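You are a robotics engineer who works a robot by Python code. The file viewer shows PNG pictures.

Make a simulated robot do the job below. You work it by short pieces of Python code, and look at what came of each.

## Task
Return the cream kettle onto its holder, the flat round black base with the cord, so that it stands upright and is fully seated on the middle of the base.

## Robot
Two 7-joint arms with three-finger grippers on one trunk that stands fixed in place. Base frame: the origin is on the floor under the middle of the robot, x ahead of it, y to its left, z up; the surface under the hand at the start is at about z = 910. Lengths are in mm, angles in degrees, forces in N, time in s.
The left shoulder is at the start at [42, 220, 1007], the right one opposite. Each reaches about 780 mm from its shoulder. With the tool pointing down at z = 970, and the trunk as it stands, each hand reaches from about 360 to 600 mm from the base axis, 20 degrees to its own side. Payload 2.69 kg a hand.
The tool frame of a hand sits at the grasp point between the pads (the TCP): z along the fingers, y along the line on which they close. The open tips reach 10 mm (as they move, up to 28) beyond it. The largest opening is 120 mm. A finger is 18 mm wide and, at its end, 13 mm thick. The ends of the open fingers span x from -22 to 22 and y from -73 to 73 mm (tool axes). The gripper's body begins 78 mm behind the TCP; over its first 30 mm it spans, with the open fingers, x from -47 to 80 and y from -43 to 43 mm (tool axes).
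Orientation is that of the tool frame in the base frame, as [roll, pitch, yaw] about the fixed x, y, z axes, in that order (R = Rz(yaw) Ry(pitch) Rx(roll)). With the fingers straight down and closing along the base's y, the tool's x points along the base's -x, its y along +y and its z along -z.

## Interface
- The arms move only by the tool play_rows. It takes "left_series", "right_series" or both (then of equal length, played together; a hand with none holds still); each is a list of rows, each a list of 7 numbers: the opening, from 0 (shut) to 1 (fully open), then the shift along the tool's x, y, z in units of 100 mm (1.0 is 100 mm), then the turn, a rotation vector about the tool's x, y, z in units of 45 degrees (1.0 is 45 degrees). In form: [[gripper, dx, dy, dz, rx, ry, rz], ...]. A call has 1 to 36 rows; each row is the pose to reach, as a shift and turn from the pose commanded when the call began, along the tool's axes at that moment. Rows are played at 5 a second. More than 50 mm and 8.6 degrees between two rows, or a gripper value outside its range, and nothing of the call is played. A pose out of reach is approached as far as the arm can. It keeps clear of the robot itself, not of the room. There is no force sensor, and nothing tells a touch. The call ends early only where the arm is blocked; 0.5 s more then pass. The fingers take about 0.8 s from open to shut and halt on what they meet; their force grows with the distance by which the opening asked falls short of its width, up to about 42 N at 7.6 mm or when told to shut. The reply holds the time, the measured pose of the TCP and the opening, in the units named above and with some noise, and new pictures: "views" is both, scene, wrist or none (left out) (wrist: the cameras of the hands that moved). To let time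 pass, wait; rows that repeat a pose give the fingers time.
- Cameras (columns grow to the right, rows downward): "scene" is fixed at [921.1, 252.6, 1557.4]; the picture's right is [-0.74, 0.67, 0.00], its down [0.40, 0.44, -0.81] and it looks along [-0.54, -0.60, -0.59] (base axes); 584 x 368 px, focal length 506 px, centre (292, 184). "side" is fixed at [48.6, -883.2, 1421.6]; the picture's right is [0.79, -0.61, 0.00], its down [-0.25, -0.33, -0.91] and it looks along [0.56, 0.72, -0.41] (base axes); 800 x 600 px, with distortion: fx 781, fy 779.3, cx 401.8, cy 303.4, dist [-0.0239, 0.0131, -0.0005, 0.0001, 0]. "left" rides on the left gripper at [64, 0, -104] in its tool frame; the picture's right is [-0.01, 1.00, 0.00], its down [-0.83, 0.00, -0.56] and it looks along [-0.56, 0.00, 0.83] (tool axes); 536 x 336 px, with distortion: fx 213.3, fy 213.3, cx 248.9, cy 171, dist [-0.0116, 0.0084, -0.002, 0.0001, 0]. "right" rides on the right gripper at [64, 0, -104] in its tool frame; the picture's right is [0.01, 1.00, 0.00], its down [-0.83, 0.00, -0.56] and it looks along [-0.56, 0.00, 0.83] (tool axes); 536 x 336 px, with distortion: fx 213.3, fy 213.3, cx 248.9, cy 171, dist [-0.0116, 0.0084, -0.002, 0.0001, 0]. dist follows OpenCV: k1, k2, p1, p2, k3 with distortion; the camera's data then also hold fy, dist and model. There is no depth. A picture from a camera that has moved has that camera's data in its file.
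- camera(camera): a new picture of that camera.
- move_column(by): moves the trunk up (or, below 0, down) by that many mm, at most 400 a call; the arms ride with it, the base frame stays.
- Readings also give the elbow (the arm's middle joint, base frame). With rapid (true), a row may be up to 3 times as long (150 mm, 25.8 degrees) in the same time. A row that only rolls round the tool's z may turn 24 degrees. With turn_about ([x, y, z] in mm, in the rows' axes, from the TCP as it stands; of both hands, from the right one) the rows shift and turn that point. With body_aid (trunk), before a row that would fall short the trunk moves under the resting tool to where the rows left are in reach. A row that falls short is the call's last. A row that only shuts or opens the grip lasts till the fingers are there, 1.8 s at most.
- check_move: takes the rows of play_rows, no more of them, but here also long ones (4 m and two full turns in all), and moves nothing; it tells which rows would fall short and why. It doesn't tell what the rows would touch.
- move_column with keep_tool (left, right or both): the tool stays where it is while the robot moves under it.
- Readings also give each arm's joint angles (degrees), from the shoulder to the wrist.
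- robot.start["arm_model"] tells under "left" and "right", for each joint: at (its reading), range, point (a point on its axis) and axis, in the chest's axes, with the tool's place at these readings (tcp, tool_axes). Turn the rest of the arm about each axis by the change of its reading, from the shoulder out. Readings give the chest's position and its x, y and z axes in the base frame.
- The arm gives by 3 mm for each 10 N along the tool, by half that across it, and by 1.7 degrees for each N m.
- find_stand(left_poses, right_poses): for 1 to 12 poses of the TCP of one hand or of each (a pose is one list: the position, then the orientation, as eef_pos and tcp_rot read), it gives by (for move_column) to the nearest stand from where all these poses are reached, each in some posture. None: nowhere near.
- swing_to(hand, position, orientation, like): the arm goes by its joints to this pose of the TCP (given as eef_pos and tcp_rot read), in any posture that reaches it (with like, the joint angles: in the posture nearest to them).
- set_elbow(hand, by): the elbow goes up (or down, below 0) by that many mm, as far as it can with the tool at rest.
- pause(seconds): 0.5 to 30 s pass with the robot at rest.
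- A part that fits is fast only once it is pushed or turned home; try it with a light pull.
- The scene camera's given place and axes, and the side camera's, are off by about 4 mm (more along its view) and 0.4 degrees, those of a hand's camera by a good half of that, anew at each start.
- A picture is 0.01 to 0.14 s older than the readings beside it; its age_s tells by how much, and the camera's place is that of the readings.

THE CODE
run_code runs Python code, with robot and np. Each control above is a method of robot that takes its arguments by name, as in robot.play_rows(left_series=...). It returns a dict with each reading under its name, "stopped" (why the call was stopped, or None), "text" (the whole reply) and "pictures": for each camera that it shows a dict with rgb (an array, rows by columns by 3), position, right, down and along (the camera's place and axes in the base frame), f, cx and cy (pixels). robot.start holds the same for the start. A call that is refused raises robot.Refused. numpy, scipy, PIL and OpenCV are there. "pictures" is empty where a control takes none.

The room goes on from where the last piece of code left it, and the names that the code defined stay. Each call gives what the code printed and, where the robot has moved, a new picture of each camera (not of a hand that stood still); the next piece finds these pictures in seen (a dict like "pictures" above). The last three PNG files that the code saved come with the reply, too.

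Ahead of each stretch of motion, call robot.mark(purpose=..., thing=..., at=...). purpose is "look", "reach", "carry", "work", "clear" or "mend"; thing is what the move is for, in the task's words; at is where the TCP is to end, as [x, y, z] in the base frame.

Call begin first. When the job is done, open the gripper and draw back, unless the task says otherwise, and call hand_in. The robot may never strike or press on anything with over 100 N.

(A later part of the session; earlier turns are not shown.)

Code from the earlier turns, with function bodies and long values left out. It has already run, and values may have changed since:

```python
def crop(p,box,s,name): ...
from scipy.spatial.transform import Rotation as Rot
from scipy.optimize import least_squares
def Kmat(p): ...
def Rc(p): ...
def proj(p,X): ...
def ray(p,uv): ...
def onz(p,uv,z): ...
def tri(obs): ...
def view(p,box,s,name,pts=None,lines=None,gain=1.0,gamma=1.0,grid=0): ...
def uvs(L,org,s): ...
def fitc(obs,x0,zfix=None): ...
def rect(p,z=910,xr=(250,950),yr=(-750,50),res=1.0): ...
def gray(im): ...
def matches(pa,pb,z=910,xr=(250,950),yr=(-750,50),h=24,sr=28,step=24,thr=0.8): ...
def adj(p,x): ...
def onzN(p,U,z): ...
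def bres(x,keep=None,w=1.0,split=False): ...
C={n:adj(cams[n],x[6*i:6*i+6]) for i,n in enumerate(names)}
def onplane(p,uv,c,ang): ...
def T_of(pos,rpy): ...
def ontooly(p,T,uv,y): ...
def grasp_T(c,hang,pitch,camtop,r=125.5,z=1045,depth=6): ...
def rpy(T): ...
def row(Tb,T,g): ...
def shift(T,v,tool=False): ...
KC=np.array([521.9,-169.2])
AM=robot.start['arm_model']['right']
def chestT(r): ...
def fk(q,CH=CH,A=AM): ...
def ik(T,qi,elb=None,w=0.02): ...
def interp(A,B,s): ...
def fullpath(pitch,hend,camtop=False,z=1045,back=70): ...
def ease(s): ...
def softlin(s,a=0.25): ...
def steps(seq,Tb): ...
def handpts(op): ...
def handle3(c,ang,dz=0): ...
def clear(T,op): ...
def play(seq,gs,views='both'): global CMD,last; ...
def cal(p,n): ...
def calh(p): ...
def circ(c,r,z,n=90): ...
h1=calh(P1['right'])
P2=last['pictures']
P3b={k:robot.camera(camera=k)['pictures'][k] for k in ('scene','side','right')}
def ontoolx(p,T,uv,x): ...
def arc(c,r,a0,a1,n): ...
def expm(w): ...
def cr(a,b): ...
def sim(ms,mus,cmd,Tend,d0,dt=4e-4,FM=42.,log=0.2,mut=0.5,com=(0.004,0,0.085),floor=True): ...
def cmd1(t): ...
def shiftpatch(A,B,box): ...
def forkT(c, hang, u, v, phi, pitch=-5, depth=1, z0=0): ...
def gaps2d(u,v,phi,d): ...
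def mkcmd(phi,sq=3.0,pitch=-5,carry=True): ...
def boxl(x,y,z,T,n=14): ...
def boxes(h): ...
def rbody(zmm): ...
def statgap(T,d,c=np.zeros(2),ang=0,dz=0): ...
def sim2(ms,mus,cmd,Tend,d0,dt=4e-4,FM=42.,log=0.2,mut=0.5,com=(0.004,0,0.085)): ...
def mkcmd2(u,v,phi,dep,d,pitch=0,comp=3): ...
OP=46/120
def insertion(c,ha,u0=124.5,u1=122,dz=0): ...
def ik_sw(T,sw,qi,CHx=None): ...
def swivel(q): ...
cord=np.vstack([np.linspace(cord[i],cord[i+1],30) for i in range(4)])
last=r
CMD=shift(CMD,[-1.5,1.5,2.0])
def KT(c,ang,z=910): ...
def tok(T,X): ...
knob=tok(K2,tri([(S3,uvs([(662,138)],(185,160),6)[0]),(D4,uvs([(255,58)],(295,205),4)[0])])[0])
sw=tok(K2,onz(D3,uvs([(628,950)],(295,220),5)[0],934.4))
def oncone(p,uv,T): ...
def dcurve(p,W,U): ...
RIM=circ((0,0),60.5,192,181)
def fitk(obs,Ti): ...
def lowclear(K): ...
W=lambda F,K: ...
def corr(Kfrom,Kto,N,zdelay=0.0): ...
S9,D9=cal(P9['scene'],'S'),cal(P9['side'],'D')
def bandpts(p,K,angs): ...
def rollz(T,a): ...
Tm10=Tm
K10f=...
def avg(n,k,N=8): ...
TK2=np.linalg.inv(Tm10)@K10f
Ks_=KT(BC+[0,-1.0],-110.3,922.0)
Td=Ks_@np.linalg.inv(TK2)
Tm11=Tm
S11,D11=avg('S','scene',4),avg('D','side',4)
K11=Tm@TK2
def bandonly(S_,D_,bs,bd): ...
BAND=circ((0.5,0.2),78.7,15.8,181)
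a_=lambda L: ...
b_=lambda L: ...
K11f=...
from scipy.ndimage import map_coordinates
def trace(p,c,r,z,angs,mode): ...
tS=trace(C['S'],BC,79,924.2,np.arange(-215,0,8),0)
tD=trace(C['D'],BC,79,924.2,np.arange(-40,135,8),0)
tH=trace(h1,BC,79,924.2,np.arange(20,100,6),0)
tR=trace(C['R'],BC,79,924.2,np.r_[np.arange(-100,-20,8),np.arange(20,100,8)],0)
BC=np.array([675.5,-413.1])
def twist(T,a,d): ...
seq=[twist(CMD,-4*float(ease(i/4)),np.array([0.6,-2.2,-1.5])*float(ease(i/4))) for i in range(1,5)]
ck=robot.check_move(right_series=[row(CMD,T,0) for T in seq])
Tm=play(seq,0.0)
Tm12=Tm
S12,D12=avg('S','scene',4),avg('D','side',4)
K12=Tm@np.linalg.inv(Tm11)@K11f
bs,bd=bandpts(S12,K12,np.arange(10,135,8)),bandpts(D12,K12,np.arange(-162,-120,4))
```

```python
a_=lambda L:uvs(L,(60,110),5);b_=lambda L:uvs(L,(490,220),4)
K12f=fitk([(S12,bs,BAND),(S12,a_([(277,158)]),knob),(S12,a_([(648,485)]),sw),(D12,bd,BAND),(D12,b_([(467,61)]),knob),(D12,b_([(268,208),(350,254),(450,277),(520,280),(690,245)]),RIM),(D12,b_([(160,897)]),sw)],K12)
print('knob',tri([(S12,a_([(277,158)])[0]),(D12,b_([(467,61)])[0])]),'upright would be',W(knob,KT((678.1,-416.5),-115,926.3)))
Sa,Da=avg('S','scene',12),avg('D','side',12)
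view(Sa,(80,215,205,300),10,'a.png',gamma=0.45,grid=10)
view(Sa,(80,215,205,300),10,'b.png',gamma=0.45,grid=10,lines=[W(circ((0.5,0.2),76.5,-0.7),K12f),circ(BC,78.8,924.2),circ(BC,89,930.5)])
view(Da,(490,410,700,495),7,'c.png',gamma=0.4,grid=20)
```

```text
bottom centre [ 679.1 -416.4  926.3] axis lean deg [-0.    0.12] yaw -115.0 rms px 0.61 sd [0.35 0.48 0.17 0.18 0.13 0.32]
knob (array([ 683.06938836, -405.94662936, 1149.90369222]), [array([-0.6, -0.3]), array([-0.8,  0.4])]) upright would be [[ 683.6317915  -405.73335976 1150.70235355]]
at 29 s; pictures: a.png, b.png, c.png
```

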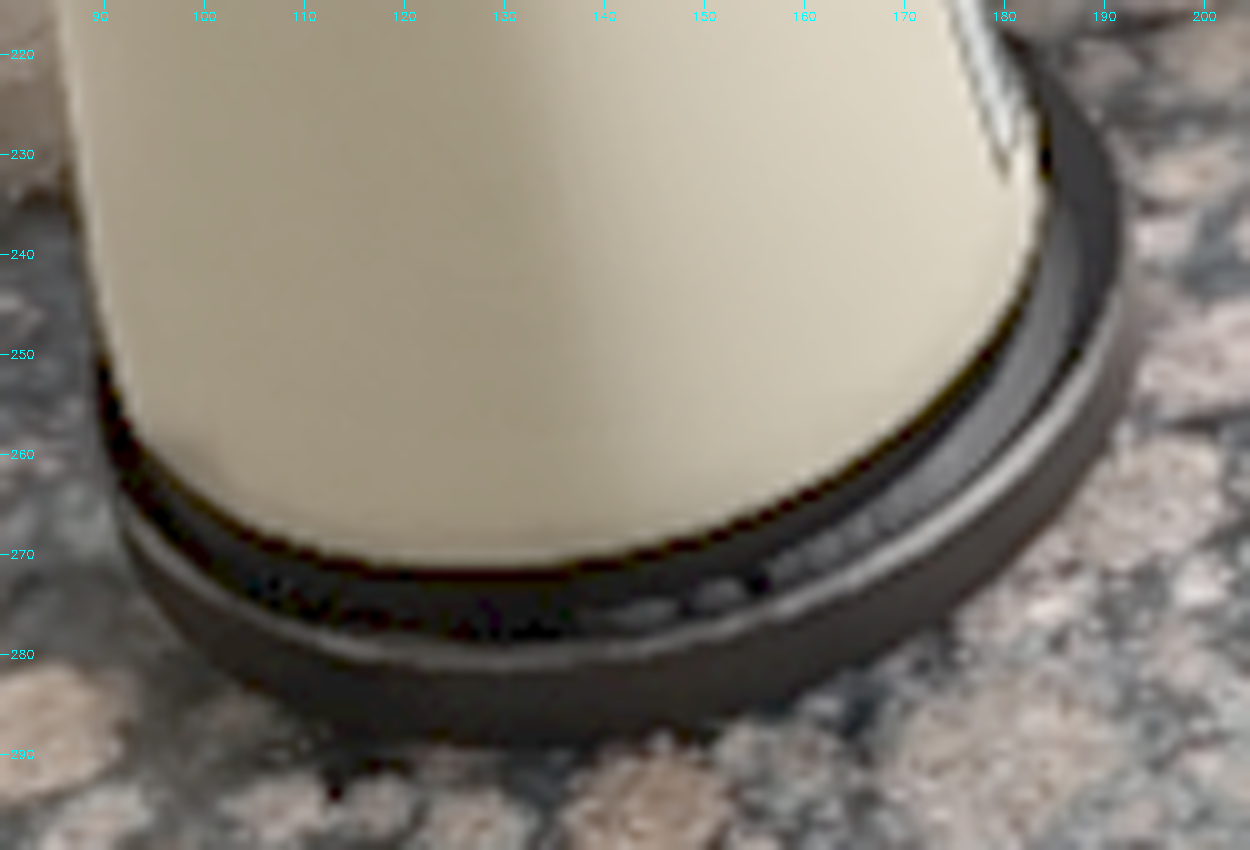

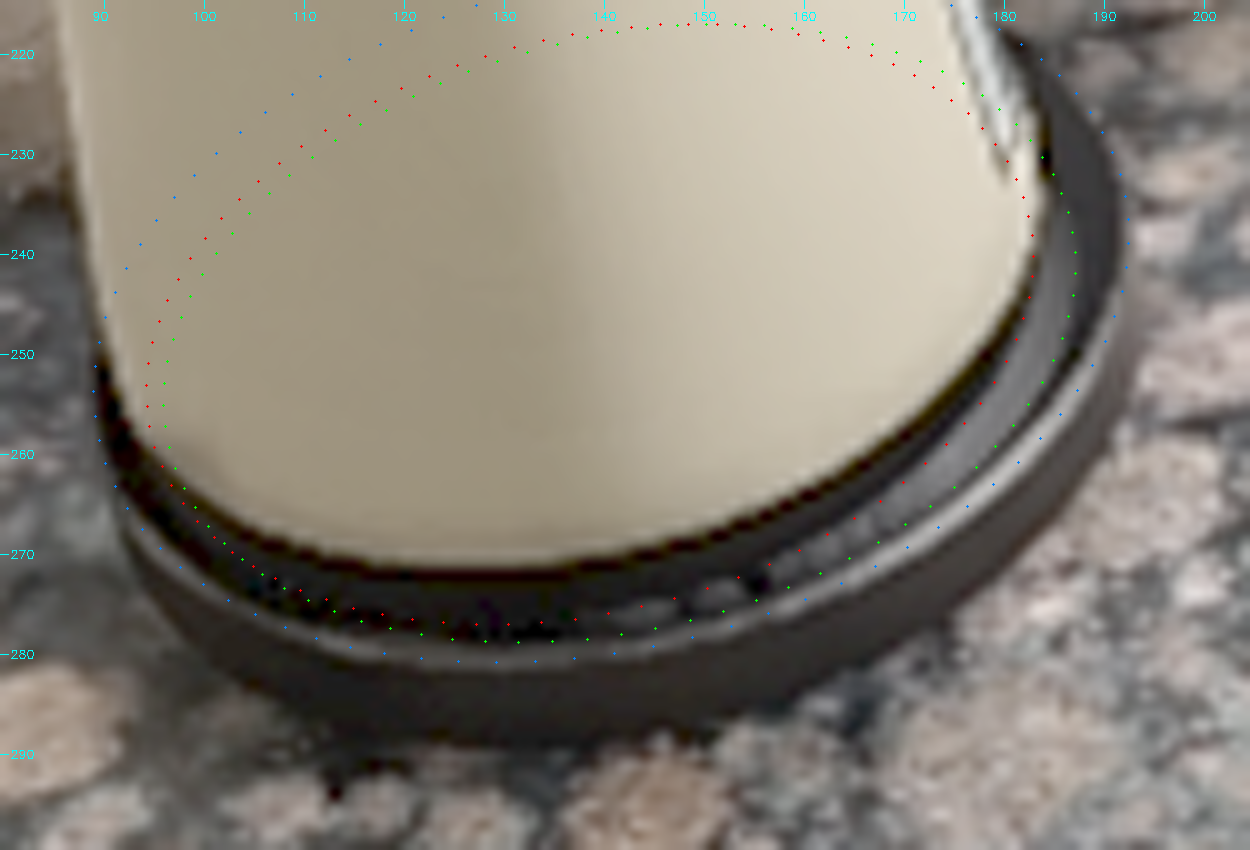

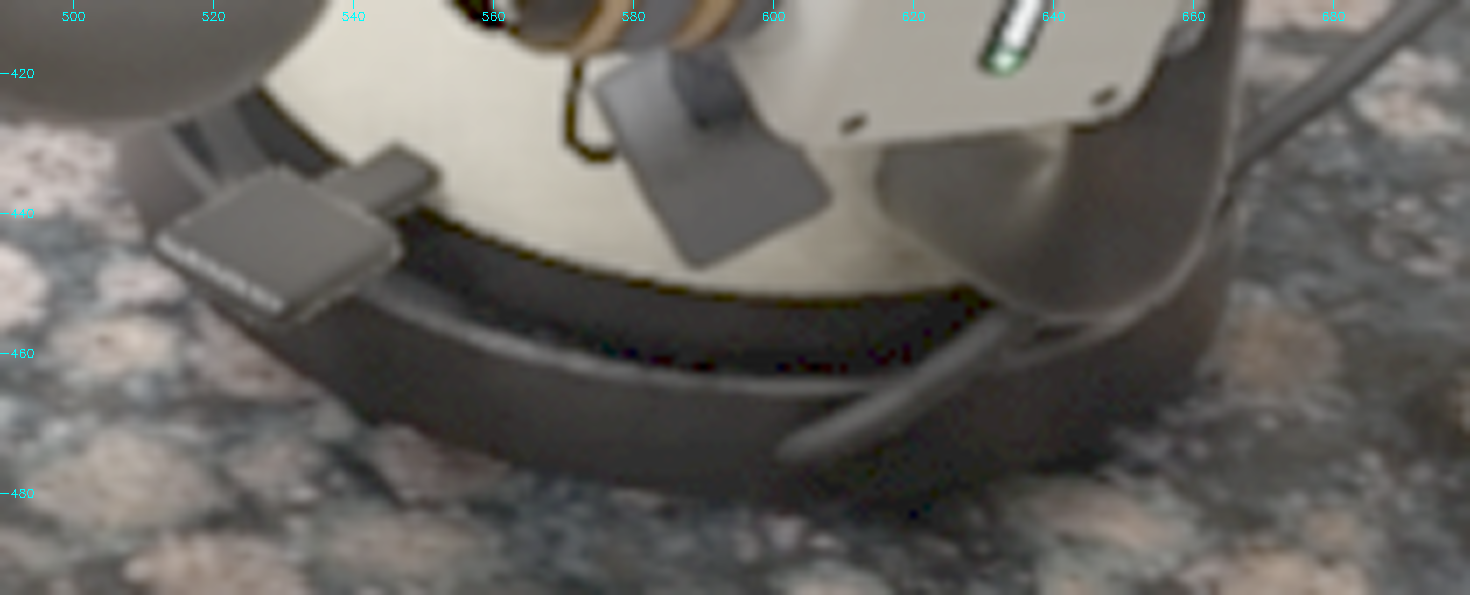

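```python
hv=np.array([np.cos(np.radians(-115)),np.sin(np.radians(-115)),0]);fv=np.array([-hv[1],hv[0],0])
Pv=np.array([679.1,-416.4,926])+76*hv
def about(T,p,rv):
    A=np.eye(4);A[:3,:3]=Rot.from_rotvec(rv,degrees=True).as_matrix();A[:3,3]=p-A[:3,:3]@p;return A@T
barp=CMD[:3,3]-65.5*CMD[:3,2]
seq=[]
for i in range(1,5):
    a=min(1,i/2);s=float(ease(i/4))
    T=about(CMD,barp,fv*1.2*a-hv*0.7*s);T=shift(T,np.array([0,0,1.2*a])-hv*1.2*s);seq.append(about(T,Pv,[0,0,3.0*s]))
print(steps(seq,CMD).T)
robot.mark(purpose='carry',thing='cream kettle to the middle of its base',at=[round(float(v),1) for v in seq[-1][:3,3]])
Tm=play(seq,0.0);Tm13=Tm
S13,D13=avg('S','scene',4),avg('D','side',4)
K13=Tm@np.linalg.inv(Tm12)@K12f;print(K13.round(3))
bs,bd=bandpts(S13,K13,np.arange(10,135,8)),bandpts(D13,K13,np.arange(-162,-120,4));print(len(bs),len(bd))
print('band only',bandonly(S13,D13,bs,bd))
def knobtri(Sx,Dx):
    a=shiftpatch(S12['rgb'],Sx['rgb'],(107,136,125,154));b=shiftpatch(D12['rgb'],Dx['rgb'],(593,228,620,251))
    return a,b,tri([(Sx,uvs([(277,158)],(60,110),5)[0]+a[0]),(Dx,uvs([(467,61)],(490,220),4)[0]+b[0])])[0].round(1)
print(knobtri(S13,D13))
view(S13,(60,110,215,305),5,'a.png',gamma=0.55,grid=10)
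view(D13,(490,220,700,490),4,'b.png',gamma=0.55,grid=20)
```

```text
[[0.9 1.8 1.8 0.8]
 [0.8 1.2 1.1 0.5]]
t: 30.9
left_eef_pos: [297.1, -27.6, 1054.0]
left_tcp_rot: [-179.8, -4.1, -180.0]
left_opening: 120.1
left_joint angles: [170.4, 4.1, 91.4, 72.8, -36.6, -108.0, 78.7]
left_elbow: [241.5, 212.6, 1174.0]
right_eef_pos: [690.4, -550.2, 1053.1]
right_tcp_rot: [99.2, 73.0, 78.3]
right_opening: 0.0
right_joint angles: [161.4, 13.5, -37.5, 61.6, 142.6, -24.8, -109.5]
right_elbow: [279.4, -304.8, 1115.2]
right joints allow a turn about the tool's z of: [340.0, -120.0]
trunk travel left (down, up): [-317.0, 121.0]
chest position: [39.1, 1.2, 954.2]
chest axes: [[0.8729, 0.0, -0.4878], [0.0, 1.0, 0.0001], [0.4878, -0.0001, 0.8729]]
stopped None pos err [-1.  -0.1  1.8] rot err (base) [0.54 1.47 0.34]
[[  -0.366    0.93     0.001  674.293]
 [  -0.93    -0.366   -0.009 -412.855]
 [  -0.008   -0.004    1.     927.296]
 [   0.       0.       0.       1.   ]]
16 9
band only (array([ 674.8, -414.7,  926.5]), np.float64(0.1))
((array([ 2.74, -0.56]), 0.955), (array([-3.58,  0.28]), 0.975), array([ 679.3, -404.4, 1150. ]))
at 31 s; pictures: scene, right, side, a.png, b.png
```

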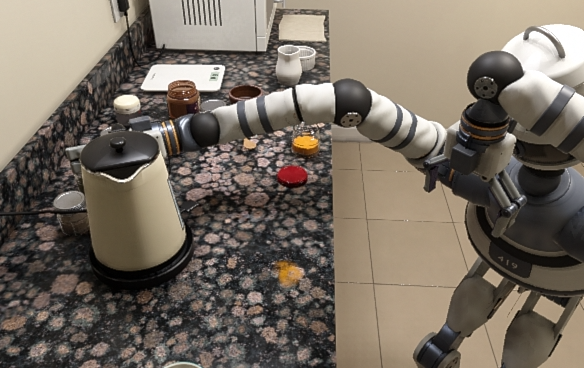

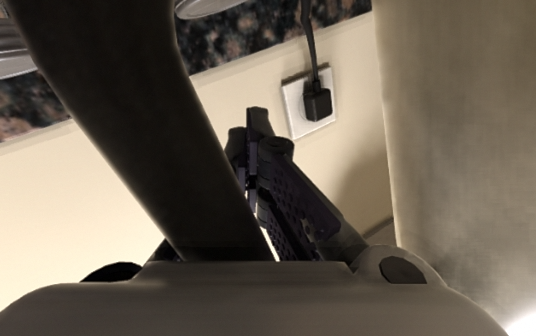

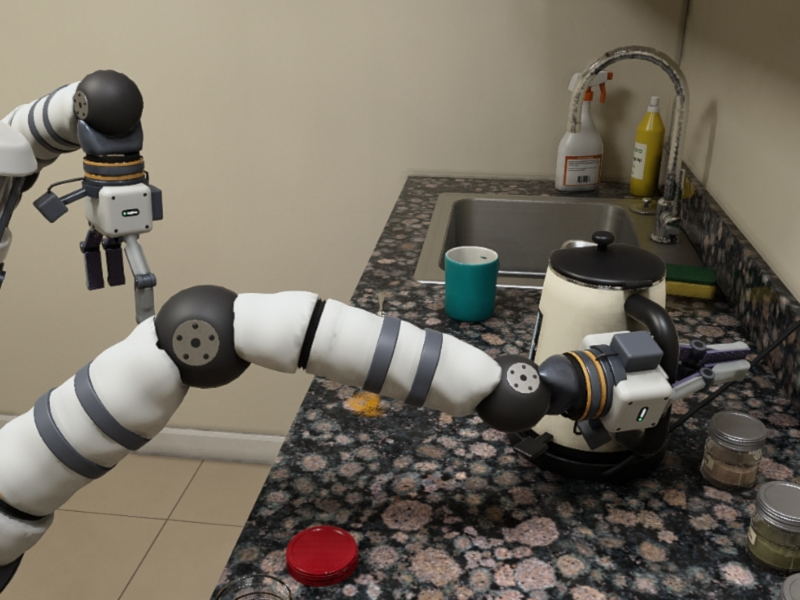

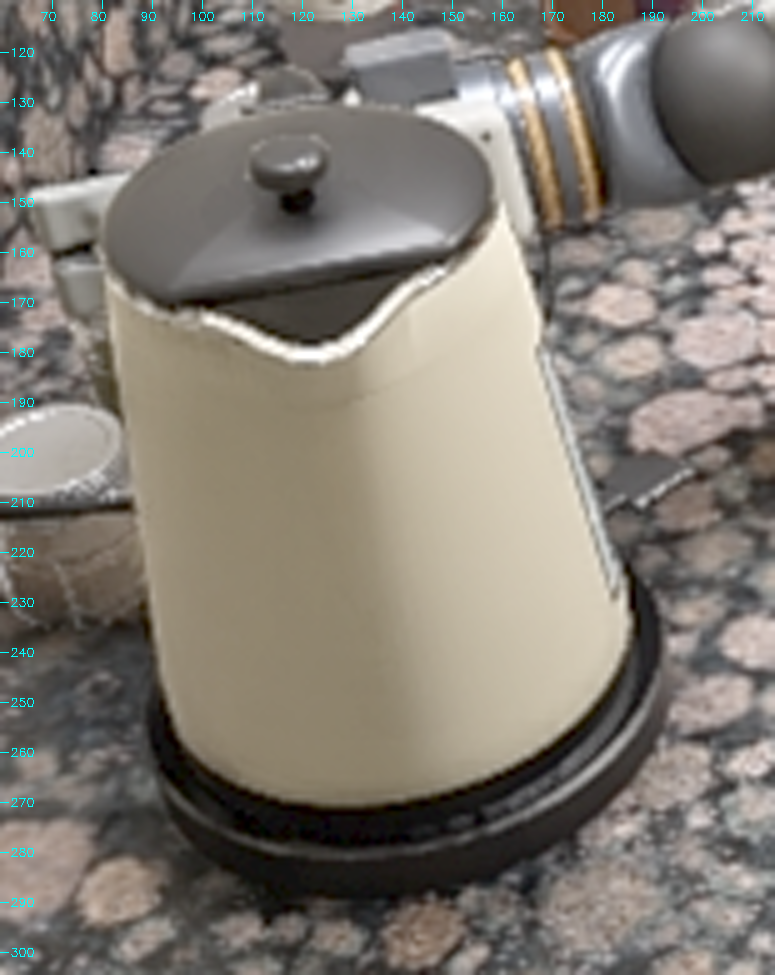

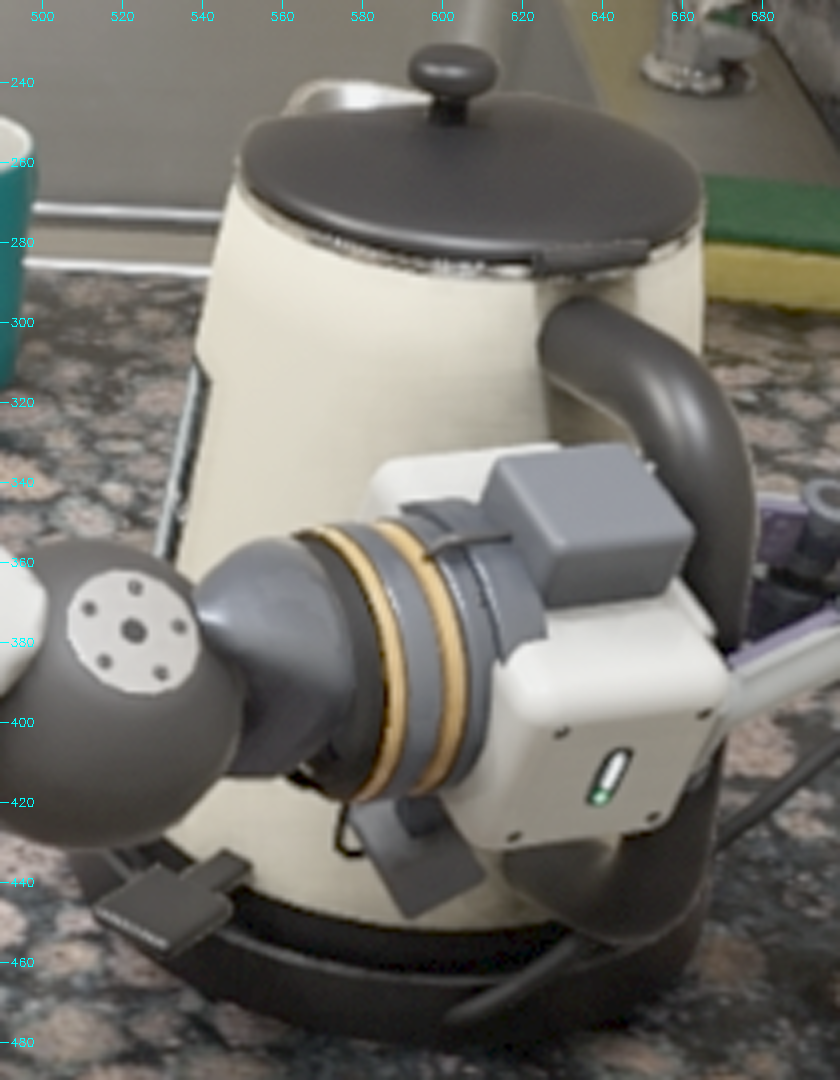

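```python
KF=np.array([675.3,-414.3]);HF=-112.0
print('now',[x.round(1) for x in statgap(Tm13,0,KF,HF,16)])
R0_=forkT(KF,HF,122,1042+16-1.0,16,0,-64.5)
print('to release pose',(R0_[:3,3]-CMD[:3,3]).round(1),np.degrees(Rot.from_matrix(R0_[:3,:3]@CMD[:3,:3].T).as_rotvec()).round(1),[x.round(1) for x in statgap(R0_,46,KF,HF,16)])
N=13;wd=[];gw=[]
for i in range(1,N+1):
    dep=-64.5+(100+64.5)*float(softlin(i/N,0.25));k=float(ease(np.clip((dep+64.5)/40,0,1)));e=float(np.clip((dep-40)/60,0,1))
    wd.append(forkT(KF,HF,122+2.5*k+8*e*e,1057+30*e*e,16-11*k,10*e*e,dep));gw.append(OP if dep<55 else 1.0)
print(steps(wd,R0_).T)
print([(round(float(statgap(T,120*g,KF,HF,16)[0].min())),round(float(statgap(T,120*g,KF,HF,16)[1].min()))) for T,g in zip(wd,gw)])
ck=robot.check_move(right_series=[row(CMD,T,0.4) for T in [R0_]+wd]);print(ck['text'])
CH=chestT(last);fk.__defaults__=(CH,AM);q=np.array(last['right_joint angles'])
for T in wd[::3]:
    q,e,p=ik(T,q);print(q.round(0),round(e,1),p[3].round(0),p[5].round(0))
if 'every row' in ck['text']:
    robot.mark(purpose='clear',thing='handle of the cream kettle',at=[round(float(v),1) for v in wd[-1][:3,3]])
    Tm=play([interp(CMD,R0_,s) for s in (0.2,0.6,1.0)],OP,views='none')
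    S14,D14=avg('S','scene',4),avg('D','side',4)
    bs,bd=bandpts(S14,K13,np.arange(10,135,8)),bandpts(D14,K13,np.arange(-162,-120,4))
    bo=bandonly(S14,D14,bs,bd);print('band only',bo,knobtri(S14,D14));print([x.round(1) for x in statgap(Tm,46,KF,HF,16)])
    if np.linalg.norm(bo[0][:2]-BC)<3 and 925.3<bo[0][2]<927:
        Tm=play(wd,gw)
```

```text
now [array([32.2, 32.7, 32.9, -0.2,  9.5,  1.2,  0.9]), array([57.8, 41.2, 52. , 61.1, 14.3, 24.7,  7.9, 31.5, 19.5])]
to release pose [-2.  -1.5  5.7] [-1.2 -0.7 -1.1] [array([37.6, 41.6, 37.7,  8. , 17.7,  6.9,  2.5]), array([80.2, 25.2, 34.8, 75.4, 10.3, 20.7,  7.3, 14.5, 18.1])]
[[ 2.6  7.8 13.  16.7 16.9 16.9 16.9 16.9 17.4 20.4 19.7 13.9  5. ]
 [ 0.1  1.7  5.   4.1  0.   0.   0.   0.   1.1  2.6  3.1  2.3  0.8]]
[(5, 8), (8, 10), (11, 10), (10, 10), (9, 11), (9, 16), (9, 17), (14, 19), (41, 3), (54, 19), (65, 33), (72, 41), (75, 43)]
every row is in reach
[ 160.   11.  -41.   63.  151.  -28. -114.] 0.0 [ 284. -293. 1113.] [ 483. -468. 1057.]
[ 163.    4.  -48.   78.  154.  -37. -123.] 0.0 [ 277. -260. 1133.] [ 447. -456. 1057.]
[ 170.   -2.  -50.   94.  155.  -44. -126.] 0.0 [ 256. -232. 1158.] [ 400. -437. 1057.]
[ 170.  -12.  -62.  105.  145.  -50. -108.] 0.0 [ 250. -182. 1161.] [ 353. -421. 1087.]
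[170. -16. -73. 103. 126. -52. -88.] 0.0 [ 245. -164. 1162.] [ 333. -419. 1143.]
t: 32.7
left_eef_pos: [296.9, -27.5, 1054.2]
left_tcp_rot: [-179.8, -4.1, 179.9]
left_opening: 120.1
left_joint angles: [170.4, 4.0, 91.4, 72.8, -36.6, -108.0, 78.7]
left_elbow: [241.5, 212.6, 1174.0]
right_eef_pos: [688.3, -553.6, 1057.0]
right_tcp_rot: [89.8, 74.0, 68.2]
right_opening: 46.0
right_joint angles: [159.6, 11.6, -40.9, 62.7, 150.9, -27.7, -113.5]
right_elbow: [286.6, -296.6, 1111.4]
right joints allow a turn about the tool's z of: [330.0, -120.0]
trunk travel left (down, up): [-317.0, 121.0]
chest position: [39.1, 1.3, 954.2]
chest axes: [[0.873, 0.0, -0.4877], [0.0, 1.0, 0.0], [0.4877, 0.0, 0.873]]
stopped None pos err [-1.1 -2.   0. ] rot err (base) [-0.02 -0.05  0.39]
band only (array([ 674.5, -414.6,  926.2]), np.float64(0.09)) ((array([ 2.93, -0.13]), 0.983), (array([-4.38,  0.49]), 0.97), array([ 679.4, -403.5, 1149.6]))
[array([38.3, 40.1, 36.6, 10.7, 15. ,  5.3,  2.7]), array([82.4, 27. , 36.8, 78.2, 12.8, 23.2, 10.2, 16.5, 21. ])]
t: 35.7
left_eef_pos: [296.8, -27.6, 1054.3]
left_tcp_rot: [-179.8, -4.1, 179.9]
left_opening: 120.1
left_joint angles: [169.7, 4.0, 92.7, 72.8, -37.5, -108.6, 79.5]
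left_elbow: [244.8, 211.8, 1171.3]
right_eef_pos: [534.8, -502.8, 1105.6]
right_tcp_rot: [152.7, 79.1, 130.2]
right_opening: 119.4
right_joint angles: [162.9, -17.6, -80.5, 102.8, 129.2, -58.1, -83.0]
right_elbow: [268.9, -158.7, 1134.8]
right joints allow a turn about the tool's z of: [260.0, 0.0]
trunk travel left (down, up): [-317.0, 121.0]
chest position: [39.1, 1.4, 954.1]
chest axes: [[0.8729, -0.0001, -0.4879], [0.0, 1.0, -0.0001], [0.4879, 0.0001, 0.8729]]
stopped None pos err [ 0.4 -2.5  1.2] rot err (base) [-0.08 -0.32 -0.08]
at 36 s; pictures: scene, right, side
```

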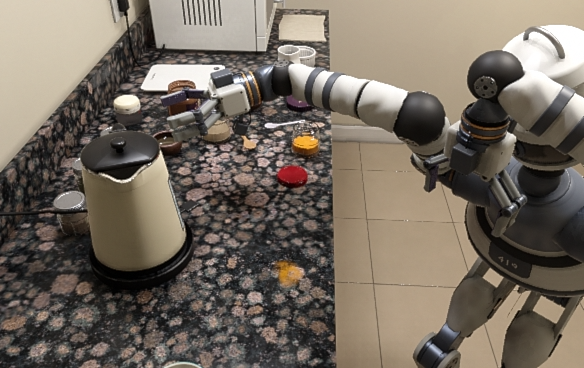

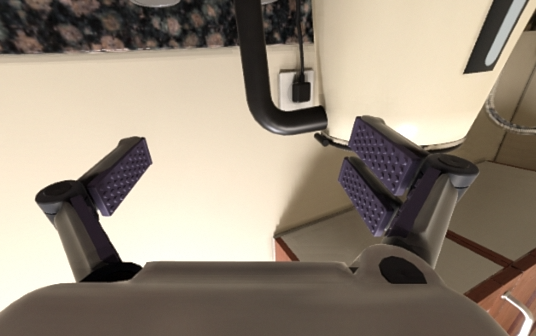

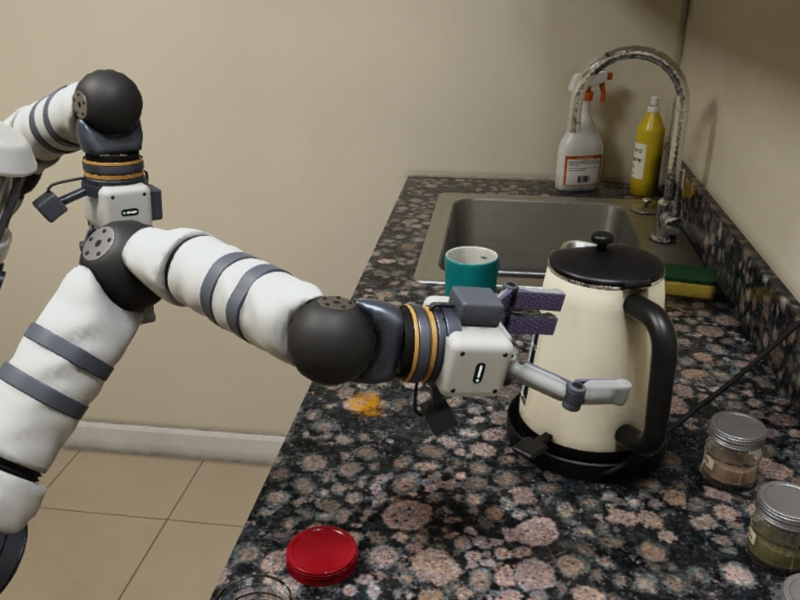

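```python
Sf,Df=avg('S','scene',8),avg('D','side',8)
Kg=KT((675,-414.4),-112,926.2)
bs,bd=bandpts(Sf,Kg,np.arange(10,135,6)),bandpts(Df,Kg,np.r_[np.arange(-200,-180,5),np.arange(-162,-120,4)])
print('band only',bandonly(Sf,Df,bs,bd));kt=knobtri(Sf,Df);print(kt,'upright',W(knob,Kg).round(1))
swS=shiftpatch(S13['rgb'],Sf['rgb'],(180,198,200,213));swD=shiftpatch(D13['rgb'],Df['rgb'],(511,432,548,458));print(swS,swD)
Xs=tri([(Sf,uvs([(650,481)],(60,110),5)[0]+swS[0]),(Df,uvs([(164,910)],(490,220),4)[0]+swD[0])])[0];print('switch height above kettle bottom',round(Xs[2]-926.2,1),'at start 24.4')
for nm,box,p0,p1 in (('base',(530,466,600,486),C['D'],Df),('jar1',(700,408,770,492),C['D'],Df),('jar2',(748,480,798,575),C['D'],Df),('red lid',(283,522,362,590),C['D'],Df),('mug',(462,244,502,278),cal(P3b['side'],'D') if 0 else D9,Df),('turmeric',(290,120,322,158),C['S'],Sf),('spoon',(232,122,260,153),C['S'],Sf)):
    print(nm,shiftpatch(p0['rgb'],p1['rgb'],box))
view(Sf,(50,70,260,305),5,'a.png',gamma=0.6)
view(Df,(490,220,700,495),4,'b.png',gamma=0.55)
```

```text
band only (array([ 674.7, -414.7,  926.1]), np.float64(0.1))
((array([ 2.92, -0.12]), 0.982), (array([-4.35,  0.49]), 0.97), array([ 679.4, -403.5, 1149.6])) upright [[ 680.  -403.4 1150.6]]
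(array([ 0.17, -0.17]), 0.755) (array([-0.47,  0.13]), 0.967)
switch height above kettle bottom 21.1 at start 24.4
base (array([-0.2 , -0.11]), 0.962)
jar1 (array([0.08, 0.04]), 0.974)
jar2 (array([0.05, 0.04]), 0.992)
red lid (array([-0.  , -0.01]), 0.99)
mug (array([-0., -0.]), 1.0)
turmeric (array([0., 0.]), 1.0)
spoon (array([-0.01,  0.1 ]), 0.711)
at 36 s; pictures: a.png, b.png
```

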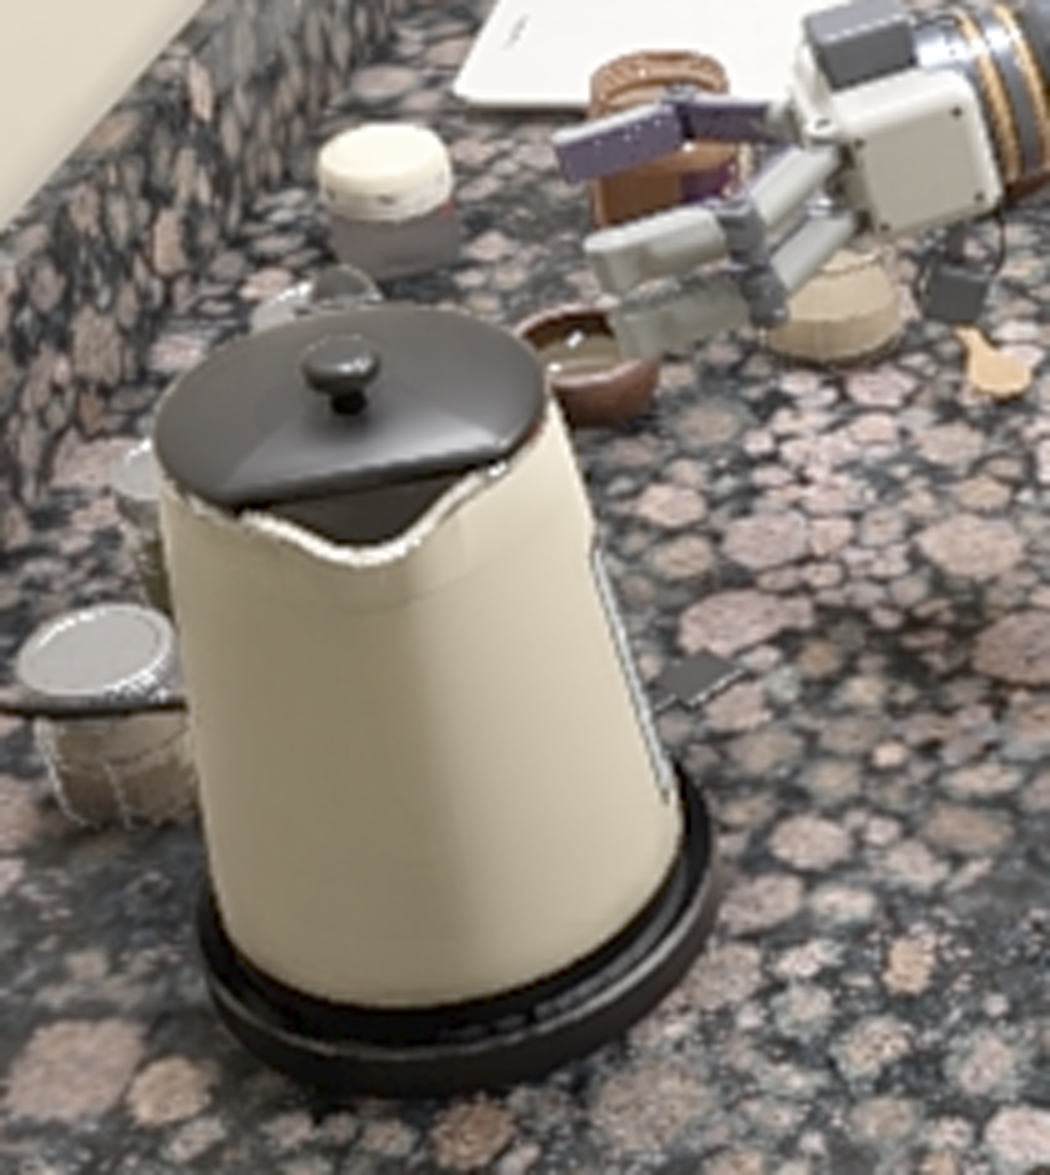

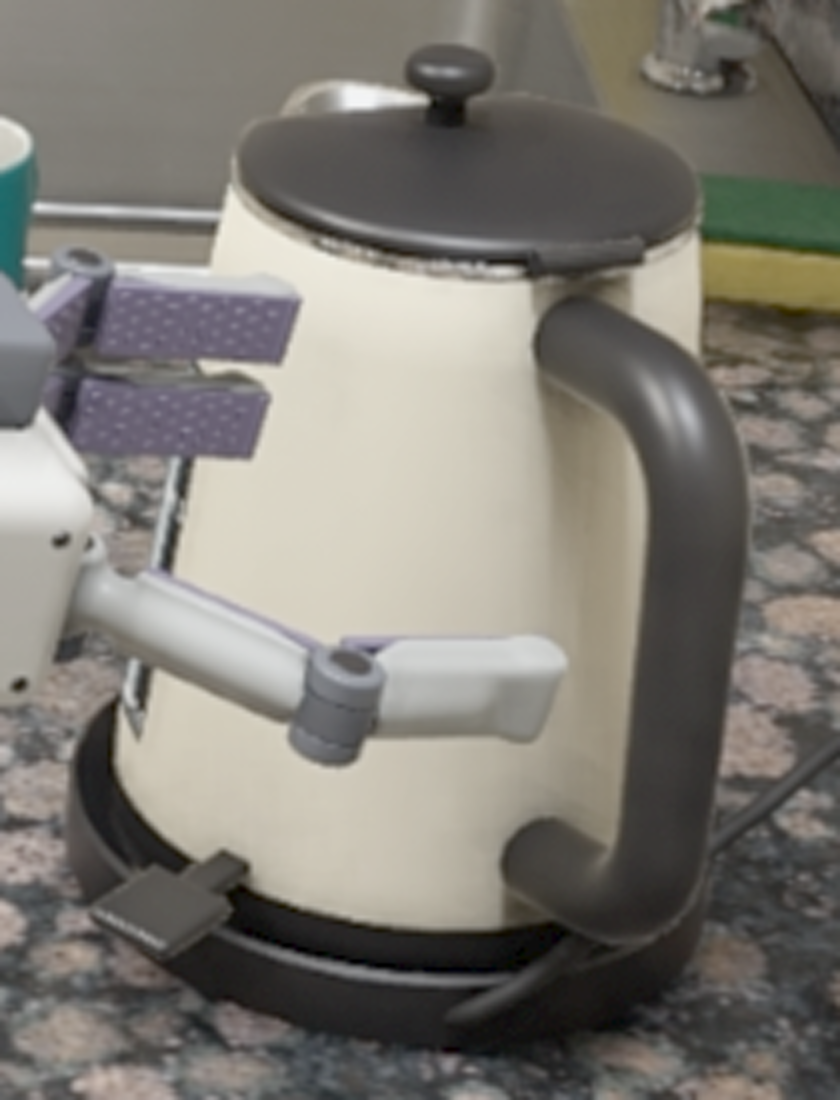

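```python
K1=KT(KC,-53)
pts=[]
for d_,r_ in (((440,1030),(585,72)),((543,1012),(550,120)),((412,962),(637,90)),((445,912),(657,127))):
    X,e=tri([(C['D'],uvs([d_],(280,225),5)[0]),(C['R'],uvs([r_],(170,140),4)[0])]);pts.append(tok(K1,X));print(pts[-1].round(1),e)
pts=np.array(pts)
for ang in (-112,-113):
    print(ang,((proj(Df,W(pts,KT((675,-414.4),ang,926.1)))+0.5-[490,220])*4).round(0).tolist())
view(Df,(495,415,575,475),10,'a.png',gamma=0.5,pts=proj(Df,W(pts,KT((675,-414.4),-112.5,926.1))))
view(C['D'],(340,390,420,450),10,'b.png',gamma=0.5,pts=proj(C['D'],W(pts,K1)))
view(Sf,(165,185,215,225),14,'c.png',gamma=0.6,pts=proj(Sf,W(pts,KT((675,-414.4),-112.5,926.1))))
```

```text
[  52.3 -109.8   18.9] [array([-0.,  0.]), array([-0.,  0.])]
[  74.1 -100.    21.7] [array([ 0.4, -0.3]), array([ 0.1, -0.3])]
[ 39.4 -91.9  23.3] [array([-0.5,  0.3]), array([-0.1,  0.4])]
[ 40.5 -70.4  23.9] [array([-0.5,  0.3]), array([-0.1,  0.4])]
-112 [[108.0, 923.0], [178.0, 955.0], [152.0, 871.0], [228.0, 859.0]]
-113 [[101.0, 919.0], [170.0, 952.0], [147.0, 868.0], [224.0, 857.0]]
at 36 s; pictures: a.png, b.png, c.png
```

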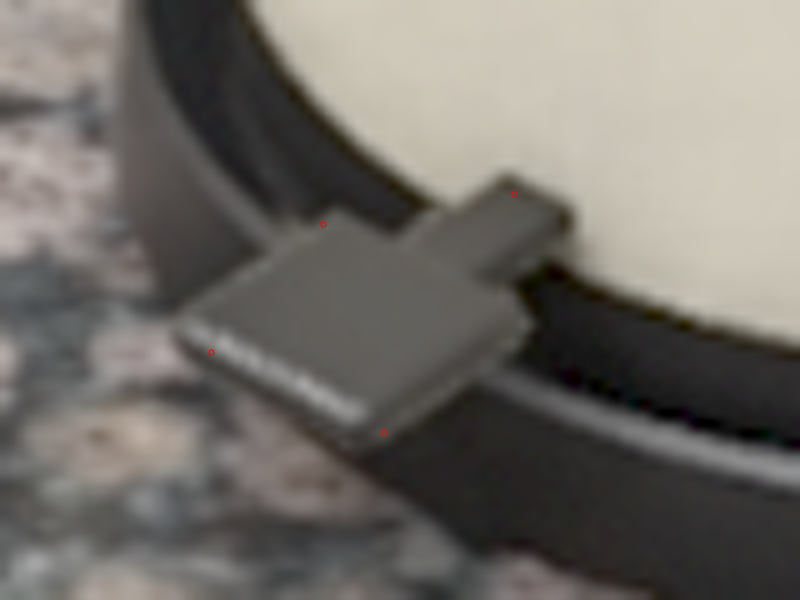

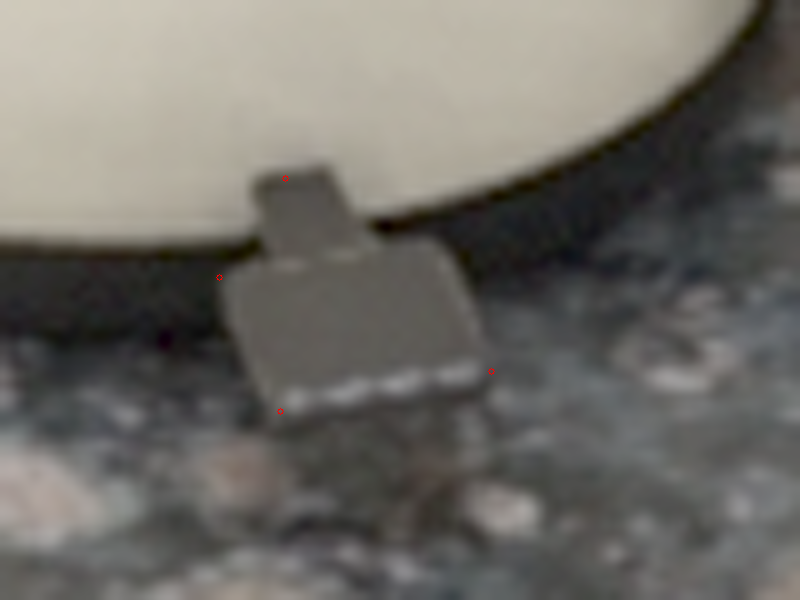

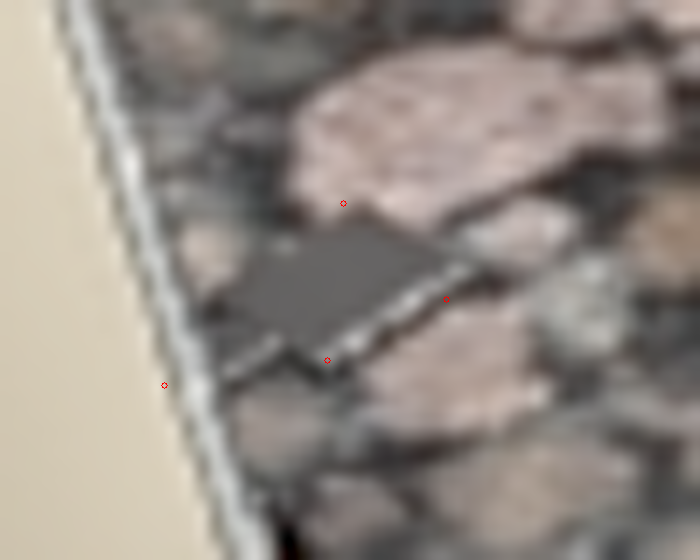

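Request:
hand_in()

```text
Handed in.
```

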